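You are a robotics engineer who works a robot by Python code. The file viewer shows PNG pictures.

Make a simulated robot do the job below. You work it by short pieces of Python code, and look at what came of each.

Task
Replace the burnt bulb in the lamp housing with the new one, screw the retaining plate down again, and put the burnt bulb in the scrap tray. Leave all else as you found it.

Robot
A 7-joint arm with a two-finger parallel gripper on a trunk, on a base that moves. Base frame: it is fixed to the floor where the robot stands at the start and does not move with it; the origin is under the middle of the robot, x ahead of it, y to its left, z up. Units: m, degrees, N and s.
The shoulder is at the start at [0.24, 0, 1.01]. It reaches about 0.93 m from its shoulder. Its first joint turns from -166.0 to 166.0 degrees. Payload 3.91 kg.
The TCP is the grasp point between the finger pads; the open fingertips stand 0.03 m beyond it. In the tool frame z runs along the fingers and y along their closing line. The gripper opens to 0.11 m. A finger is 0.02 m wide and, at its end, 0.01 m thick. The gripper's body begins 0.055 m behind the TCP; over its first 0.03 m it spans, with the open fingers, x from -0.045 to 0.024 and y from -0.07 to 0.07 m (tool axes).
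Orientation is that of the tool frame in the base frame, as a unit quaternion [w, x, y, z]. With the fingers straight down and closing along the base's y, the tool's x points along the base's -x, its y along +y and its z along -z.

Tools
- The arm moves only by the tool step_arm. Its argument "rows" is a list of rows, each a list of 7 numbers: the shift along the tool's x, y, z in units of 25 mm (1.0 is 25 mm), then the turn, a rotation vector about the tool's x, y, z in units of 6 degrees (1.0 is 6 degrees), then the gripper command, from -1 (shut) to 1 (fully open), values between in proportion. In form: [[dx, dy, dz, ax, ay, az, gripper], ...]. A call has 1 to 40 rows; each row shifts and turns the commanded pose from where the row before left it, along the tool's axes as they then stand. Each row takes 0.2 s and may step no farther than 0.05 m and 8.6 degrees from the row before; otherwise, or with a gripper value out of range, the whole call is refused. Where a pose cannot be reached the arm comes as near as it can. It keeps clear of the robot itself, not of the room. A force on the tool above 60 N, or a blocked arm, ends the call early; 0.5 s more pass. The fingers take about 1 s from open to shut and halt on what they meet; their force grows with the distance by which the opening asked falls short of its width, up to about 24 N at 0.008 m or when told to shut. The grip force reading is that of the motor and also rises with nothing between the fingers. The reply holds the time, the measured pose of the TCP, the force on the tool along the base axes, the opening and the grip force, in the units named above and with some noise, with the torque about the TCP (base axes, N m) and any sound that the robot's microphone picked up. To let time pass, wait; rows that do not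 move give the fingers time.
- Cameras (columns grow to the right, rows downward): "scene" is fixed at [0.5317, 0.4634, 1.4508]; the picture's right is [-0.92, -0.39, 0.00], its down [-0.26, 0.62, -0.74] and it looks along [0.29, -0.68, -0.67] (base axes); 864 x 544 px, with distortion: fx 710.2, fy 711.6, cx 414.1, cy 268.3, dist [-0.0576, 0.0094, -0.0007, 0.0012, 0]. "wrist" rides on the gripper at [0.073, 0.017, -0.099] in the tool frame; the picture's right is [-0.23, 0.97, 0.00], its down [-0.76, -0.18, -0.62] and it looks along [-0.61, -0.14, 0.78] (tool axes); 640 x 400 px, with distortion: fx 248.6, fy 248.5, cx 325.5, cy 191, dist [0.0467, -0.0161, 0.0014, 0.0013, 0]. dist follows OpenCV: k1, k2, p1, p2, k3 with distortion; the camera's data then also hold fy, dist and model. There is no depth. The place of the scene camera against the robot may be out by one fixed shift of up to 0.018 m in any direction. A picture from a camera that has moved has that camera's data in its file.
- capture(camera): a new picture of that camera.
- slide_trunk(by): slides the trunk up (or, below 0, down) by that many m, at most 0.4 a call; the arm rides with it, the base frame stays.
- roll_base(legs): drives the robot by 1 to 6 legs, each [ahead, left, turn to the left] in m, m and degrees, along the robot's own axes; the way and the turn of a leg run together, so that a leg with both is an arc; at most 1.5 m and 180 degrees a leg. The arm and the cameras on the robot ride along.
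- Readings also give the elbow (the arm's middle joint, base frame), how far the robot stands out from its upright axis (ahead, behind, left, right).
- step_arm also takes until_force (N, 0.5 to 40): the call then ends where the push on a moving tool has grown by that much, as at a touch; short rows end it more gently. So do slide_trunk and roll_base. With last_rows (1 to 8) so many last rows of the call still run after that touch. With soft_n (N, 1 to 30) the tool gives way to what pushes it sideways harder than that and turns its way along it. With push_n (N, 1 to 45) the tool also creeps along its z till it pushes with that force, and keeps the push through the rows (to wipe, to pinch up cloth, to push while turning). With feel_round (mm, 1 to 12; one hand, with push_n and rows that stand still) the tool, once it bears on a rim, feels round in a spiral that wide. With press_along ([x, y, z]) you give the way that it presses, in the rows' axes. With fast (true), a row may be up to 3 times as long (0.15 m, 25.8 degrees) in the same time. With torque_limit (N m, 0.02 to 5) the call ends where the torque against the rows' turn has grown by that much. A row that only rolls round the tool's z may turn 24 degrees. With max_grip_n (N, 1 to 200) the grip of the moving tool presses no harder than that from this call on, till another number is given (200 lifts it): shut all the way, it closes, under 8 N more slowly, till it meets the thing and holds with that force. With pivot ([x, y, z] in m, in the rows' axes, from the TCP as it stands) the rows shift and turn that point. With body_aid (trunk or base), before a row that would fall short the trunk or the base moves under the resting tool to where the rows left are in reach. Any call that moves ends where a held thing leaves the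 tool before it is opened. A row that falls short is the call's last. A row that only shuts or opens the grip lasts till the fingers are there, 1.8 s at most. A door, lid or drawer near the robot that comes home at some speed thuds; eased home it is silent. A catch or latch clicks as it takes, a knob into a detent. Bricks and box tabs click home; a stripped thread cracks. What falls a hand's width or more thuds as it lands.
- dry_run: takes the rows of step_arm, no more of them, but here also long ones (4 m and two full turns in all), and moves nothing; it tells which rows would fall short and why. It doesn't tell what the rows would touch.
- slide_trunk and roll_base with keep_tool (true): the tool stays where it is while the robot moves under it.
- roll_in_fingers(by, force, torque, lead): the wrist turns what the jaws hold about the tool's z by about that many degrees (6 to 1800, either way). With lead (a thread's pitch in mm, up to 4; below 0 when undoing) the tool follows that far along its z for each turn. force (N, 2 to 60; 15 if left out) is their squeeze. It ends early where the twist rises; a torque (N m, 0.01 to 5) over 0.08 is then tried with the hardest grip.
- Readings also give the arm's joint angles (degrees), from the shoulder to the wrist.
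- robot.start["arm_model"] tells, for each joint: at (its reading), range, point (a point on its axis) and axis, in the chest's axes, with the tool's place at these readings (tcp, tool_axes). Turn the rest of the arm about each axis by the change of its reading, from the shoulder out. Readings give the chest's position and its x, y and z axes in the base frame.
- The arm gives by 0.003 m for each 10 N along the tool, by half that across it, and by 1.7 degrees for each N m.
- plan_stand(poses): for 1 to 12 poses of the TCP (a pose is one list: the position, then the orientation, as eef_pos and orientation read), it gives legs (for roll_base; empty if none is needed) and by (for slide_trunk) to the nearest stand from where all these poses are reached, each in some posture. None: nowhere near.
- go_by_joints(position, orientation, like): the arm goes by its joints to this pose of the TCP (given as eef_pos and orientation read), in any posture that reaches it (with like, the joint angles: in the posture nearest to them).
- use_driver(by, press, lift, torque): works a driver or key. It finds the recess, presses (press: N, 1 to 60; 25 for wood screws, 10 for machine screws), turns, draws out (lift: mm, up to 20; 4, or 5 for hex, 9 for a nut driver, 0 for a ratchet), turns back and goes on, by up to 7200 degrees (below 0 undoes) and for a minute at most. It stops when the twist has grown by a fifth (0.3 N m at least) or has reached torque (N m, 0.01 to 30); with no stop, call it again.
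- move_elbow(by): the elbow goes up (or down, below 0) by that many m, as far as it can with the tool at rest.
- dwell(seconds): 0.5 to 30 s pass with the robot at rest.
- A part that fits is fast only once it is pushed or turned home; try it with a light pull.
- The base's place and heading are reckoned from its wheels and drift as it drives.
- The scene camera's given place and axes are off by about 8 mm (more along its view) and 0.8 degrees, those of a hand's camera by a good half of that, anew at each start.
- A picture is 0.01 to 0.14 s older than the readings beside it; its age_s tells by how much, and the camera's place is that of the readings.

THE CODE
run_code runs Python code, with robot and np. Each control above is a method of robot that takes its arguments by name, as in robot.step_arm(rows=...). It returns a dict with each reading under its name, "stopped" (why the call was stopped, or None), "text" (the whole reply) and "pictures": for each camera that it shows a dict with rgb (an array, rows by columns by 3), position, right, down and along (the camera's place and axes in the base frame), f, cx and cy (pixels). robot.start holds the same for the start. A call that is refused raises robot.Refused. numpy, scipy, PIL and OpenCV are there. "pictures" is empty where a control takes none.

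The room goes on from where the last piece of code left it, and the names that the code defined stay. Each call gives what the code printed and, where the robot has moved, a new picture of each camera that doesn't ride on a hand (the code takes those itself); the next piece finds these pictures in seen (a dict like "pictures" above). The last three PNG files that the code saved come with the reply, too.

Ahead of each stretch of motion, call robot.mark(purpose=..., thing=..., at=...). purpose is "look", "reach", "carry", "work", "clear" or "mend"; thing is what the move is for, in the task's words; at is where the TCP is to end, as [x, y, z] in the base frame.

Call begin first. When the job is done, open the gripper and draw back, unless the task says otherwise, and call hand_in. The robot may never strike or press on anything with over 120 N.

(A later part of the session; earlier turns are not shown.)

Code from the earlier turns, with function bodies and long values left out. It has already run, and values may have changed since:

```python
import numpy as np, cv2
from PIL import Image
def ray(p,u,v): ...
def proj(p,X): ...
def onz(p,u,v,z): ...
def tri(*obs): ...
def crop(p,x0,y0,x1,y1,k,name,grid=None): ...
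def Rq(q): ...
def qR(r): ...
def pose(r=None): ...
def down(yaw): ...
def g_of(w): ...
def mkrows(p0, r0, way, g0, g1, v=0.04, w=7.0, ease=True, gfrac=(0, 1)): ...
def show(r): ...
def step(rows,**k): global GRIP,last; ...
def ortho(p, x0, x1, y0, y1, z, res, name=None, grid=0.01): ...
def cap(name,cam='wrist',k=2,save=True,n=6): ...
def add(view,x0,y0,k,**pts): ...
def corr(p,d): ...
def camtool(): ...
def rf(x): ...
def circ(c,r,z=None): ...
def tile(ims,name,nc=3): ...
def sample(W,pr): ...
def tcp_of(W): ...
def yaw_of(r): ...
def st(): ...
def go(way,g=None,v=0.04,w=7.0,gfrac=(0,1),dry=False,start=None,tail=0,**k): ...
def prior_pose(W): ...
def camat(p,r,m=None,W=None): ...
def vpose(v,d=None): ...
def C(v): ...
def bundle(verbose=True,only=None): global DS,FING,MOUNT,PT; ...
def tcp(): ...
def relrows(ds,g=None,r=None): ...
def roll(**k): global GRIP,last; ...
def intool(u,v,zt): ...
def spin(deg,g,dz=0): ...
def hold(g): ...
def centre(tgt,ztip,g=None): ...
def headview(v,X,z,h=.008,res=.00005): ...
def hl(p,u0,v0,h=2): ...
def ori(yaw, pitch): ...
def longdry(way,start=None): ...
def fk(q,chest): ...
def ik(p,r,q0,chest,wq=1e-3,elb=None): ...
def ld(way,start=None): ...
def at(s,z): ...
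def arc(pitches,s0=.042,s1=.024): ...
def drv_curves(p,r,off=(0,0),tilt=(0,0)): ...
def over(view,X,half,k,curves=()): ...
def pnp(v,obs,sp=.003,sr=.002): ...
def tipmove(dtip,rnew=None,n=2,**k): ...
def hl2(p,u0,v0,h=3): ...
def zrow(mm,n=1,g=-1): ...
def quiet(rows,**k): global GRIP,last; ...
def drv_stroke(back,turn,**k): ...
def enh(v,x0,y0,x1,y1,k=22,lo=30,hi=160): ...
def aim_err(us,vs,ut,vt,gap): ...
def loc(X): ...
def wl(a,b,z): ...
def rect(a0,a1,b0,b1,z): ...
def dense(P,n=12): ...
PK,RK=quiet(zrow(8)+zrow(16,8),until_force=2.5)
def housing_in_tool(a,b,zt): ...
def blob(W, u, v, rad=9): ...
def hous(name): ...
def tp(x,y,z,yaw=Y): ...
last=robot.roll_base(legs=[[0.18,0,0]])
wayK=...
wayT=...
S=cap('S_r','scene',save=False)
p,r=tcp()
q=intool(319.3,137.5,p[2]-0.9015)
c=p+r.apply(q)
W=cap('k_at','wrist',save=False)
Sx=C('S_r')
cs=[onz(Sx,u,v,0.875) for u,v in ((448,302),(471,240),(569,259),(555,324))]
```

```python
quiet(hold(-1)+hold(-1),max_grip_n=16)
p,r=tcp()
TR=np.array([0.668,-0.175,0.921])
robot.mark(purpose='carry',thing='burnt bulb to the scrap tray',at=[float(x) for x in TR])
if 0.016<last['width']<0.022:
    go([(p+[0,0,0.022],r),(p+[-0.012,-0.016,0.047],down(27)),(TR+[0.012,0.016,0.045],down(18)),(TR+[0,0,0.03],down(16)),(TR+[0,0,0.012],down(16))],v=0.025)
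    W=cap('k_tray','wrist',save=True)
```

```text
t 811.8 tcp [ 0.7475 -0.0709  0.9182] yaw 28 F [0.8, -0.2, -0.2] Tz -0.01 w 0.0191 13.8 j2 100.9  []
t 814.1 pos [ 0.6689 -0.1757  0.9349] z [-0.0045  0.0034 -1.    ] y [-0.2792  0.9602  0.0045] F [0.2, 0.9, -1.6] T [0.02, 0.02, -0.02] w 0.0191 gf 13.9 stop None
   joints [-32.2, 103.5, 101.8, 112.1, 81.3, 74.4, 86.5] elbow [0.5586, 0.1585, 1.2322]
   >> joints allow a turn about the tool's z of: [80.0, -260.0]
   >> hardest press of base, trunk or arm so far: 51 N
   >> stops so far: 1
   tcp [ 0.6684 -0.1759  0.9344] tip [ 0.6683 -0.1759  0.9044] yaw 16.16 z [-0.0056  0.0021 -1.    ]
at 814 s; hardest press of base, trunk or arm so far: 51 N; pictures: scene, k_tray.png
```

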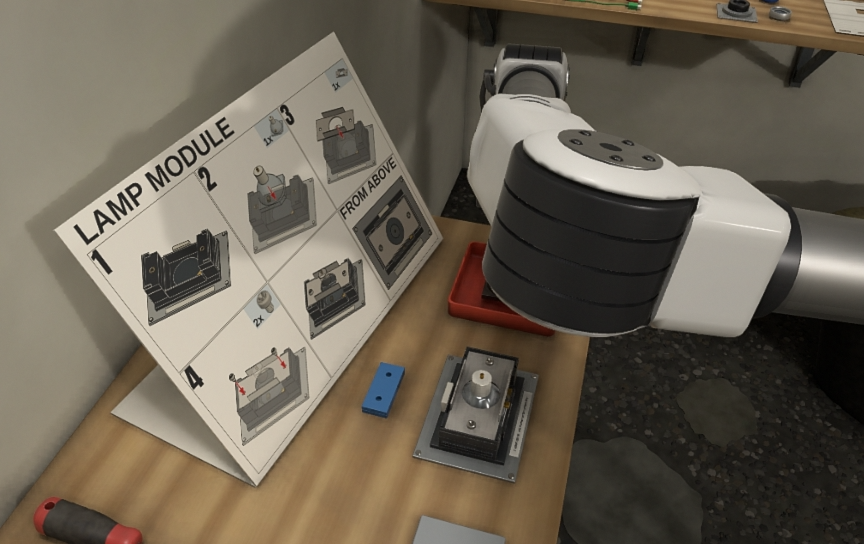

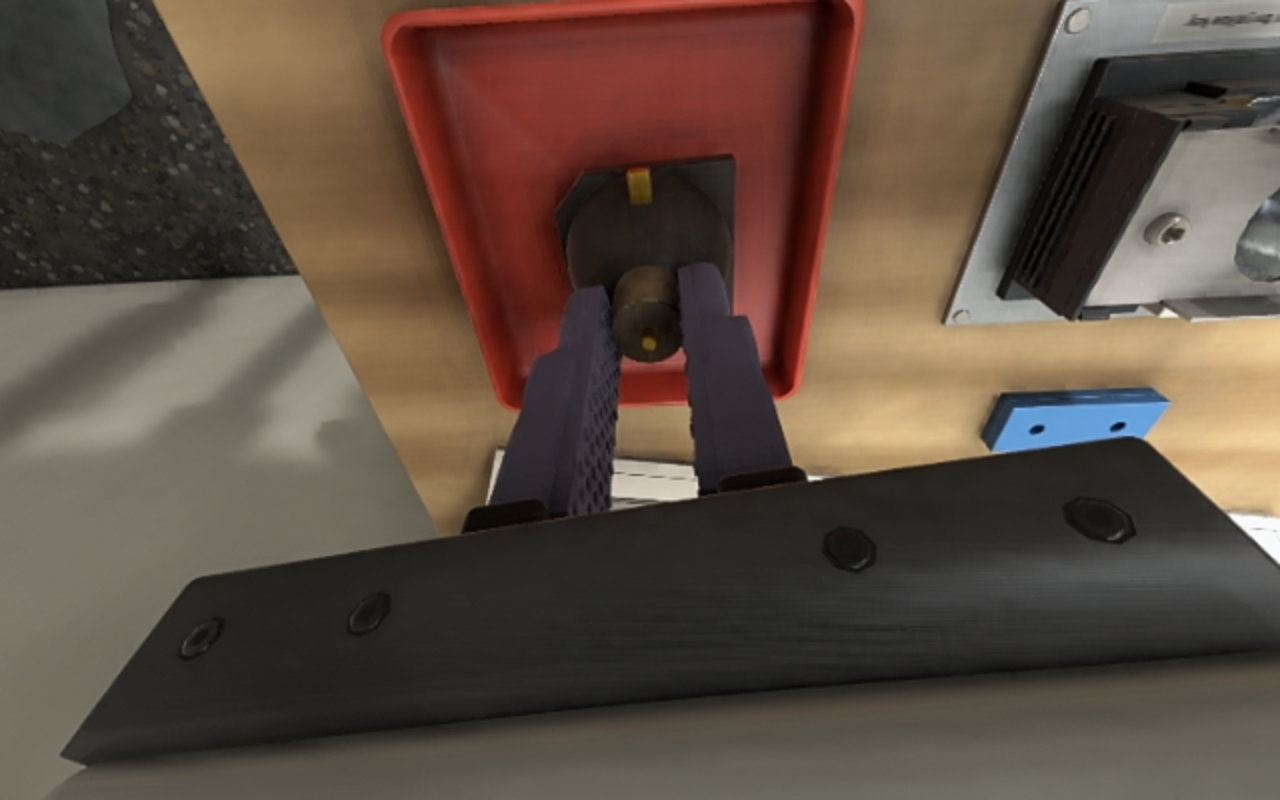

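```python
p,r=quiet(zrow(8,1)+zrow(9,4),until_force=2.5)
if last['stopped'] and p[2]<0.926:
    robot.mark(purpose='clear',thing='burnt bulb',at=[0.66,-0.18,1.05])
    step(hold(g_of(0.045)))
    p,r=tcp()
    way=[(p+[0,0,0.045],r),(np.array([0.662,-0.18,1.05]),r)]
    print(ld(way,start=(p,r)))
    go(way,g=g_of(0.08),v=0.03,gfrac=(0.3,1))
    W=cap('end','wrist',save=True)
    S=cap('S_end','scene',save=False)
    a=Image.fromarray(S['rgb']); c=Image.fromarray(robot.start['pictures']['scene']['rgb'])
    im=Image.new('RGB',(a.width*2,a.height)); [im.paste(x,(i*a.width,0)) for i,x in enumerate((a,c))]; im.save('cmp.png')
```

```text
t 815.6 tcp [ 0.6681 -0.1762  0.9234] yaw 16 F [-0.6, -0.2, -0.4] Tz 0.01 w 0.0191 14.2 j2 102.6 stopped in row 4: the force on the tool changed by as much a []
t 816.4 pos [ 0.6677 -0.1751  0.9229] z [-0.0023  0.0017 -1.    ] y [-0.2792  0.9602  0.0023] F [-0.1, 0.2, 0.8] T [0.0, 0.03, 0.01] w 0.0448 gf 0.0 stop None
   joints [-32.0, 102.7, 102.9, 112.2, 82.5, 73.5, 86.2] elbow [0.5585, 0.1605, 1.2254]
   >> mean force: [-0.1, 0.01, -0.15]
   >> joints allow a turn about the tool's z of: [80.0, -260.0]
   >> hardest press of base, trunk or arm so far: 51 N
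   >> stops so far: 1
every row is in reach
t 818.1 pos [ 0.6622 -0.1801  1.0502] z [ 0.0017  0.0023 -1.    ] y [-0.2792  0.9602  0.0017] F [0.4, -0.3, -0.1] T [0.02, -0.01, 0.02] w 0.0796 gf 0.0 stop None
   joints [-34.4, 108.8, 87.7, 110.9, 71.6, 85.5, 87.6] elbow [0.5427, 0.1578, 1.2711]
   >> joints allow a turn about the tool's z of: [80.0, -260.0]
   >> hardest press of base, trunk or arm so far: 51 N
   >> stops so far: 1
   tcp [ 0.6631 -0.1799  1.0493] tip [ 0.6631 -0.1799  1.0193] yaw 16.20 z [ 0.0002  0.0004 -1.    ]
at 818 s; hardest press of base, trunk or arm so far: 51 N; pictures: scene, end.png, cmp.png
```

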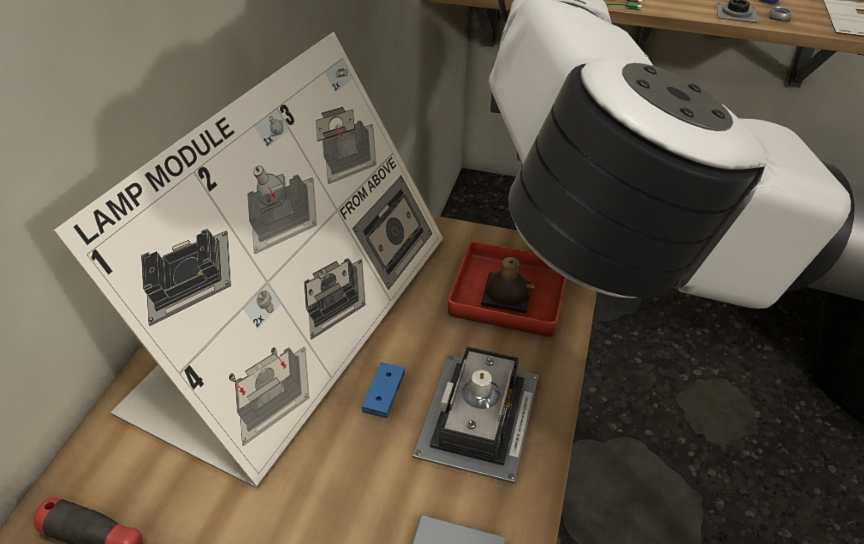

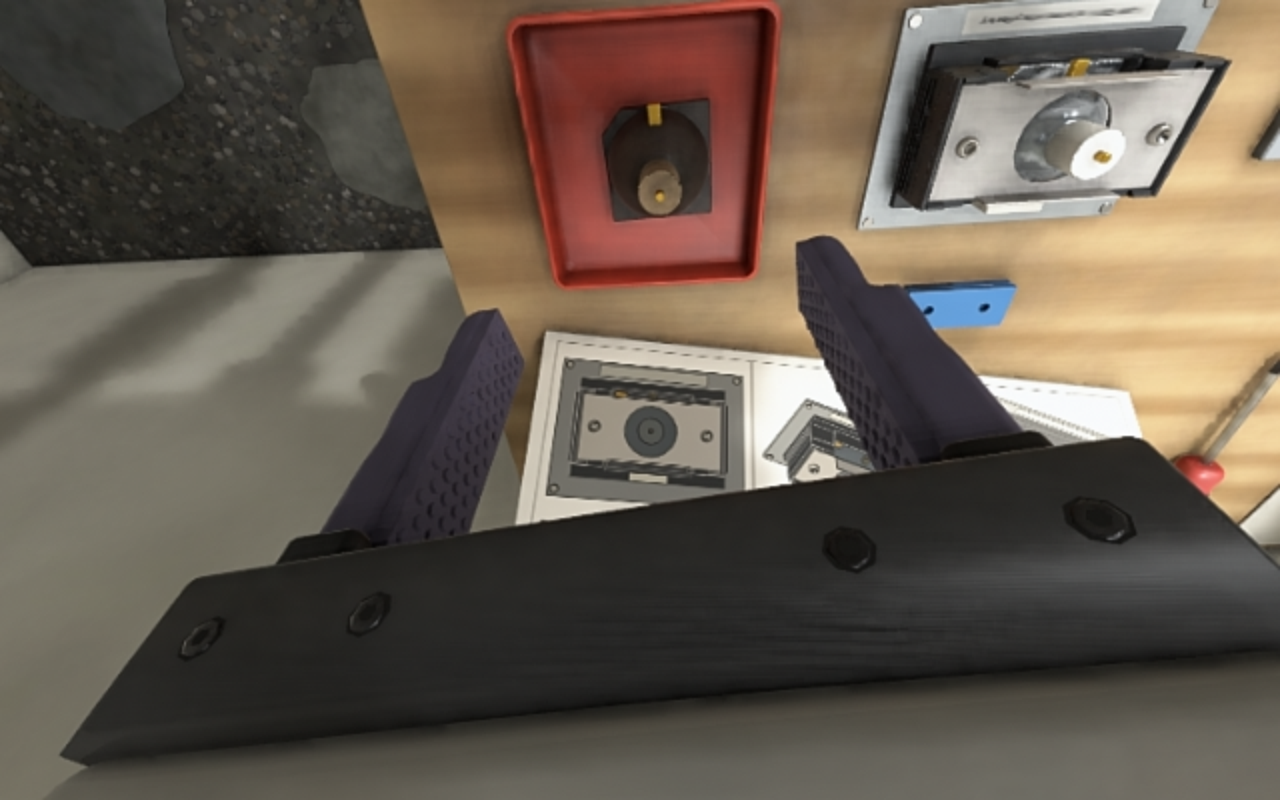

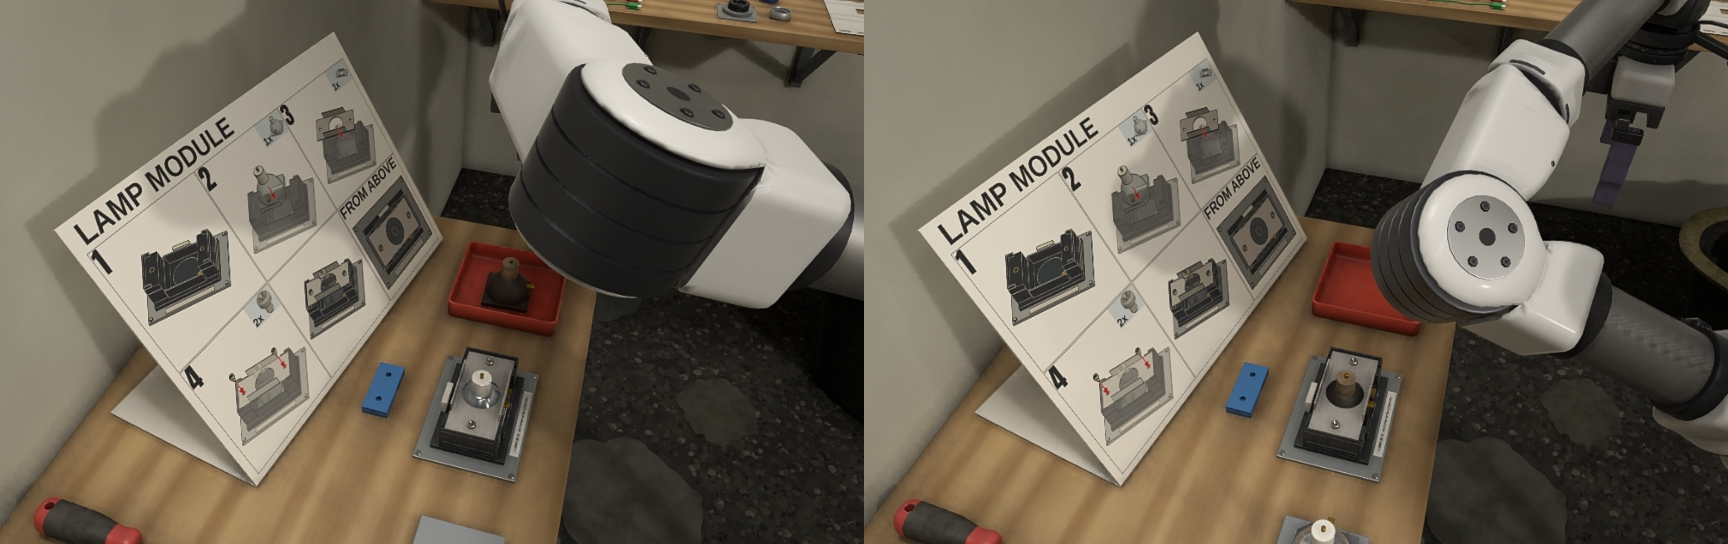

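Request:
hand_in()

```text
Handed in.
```

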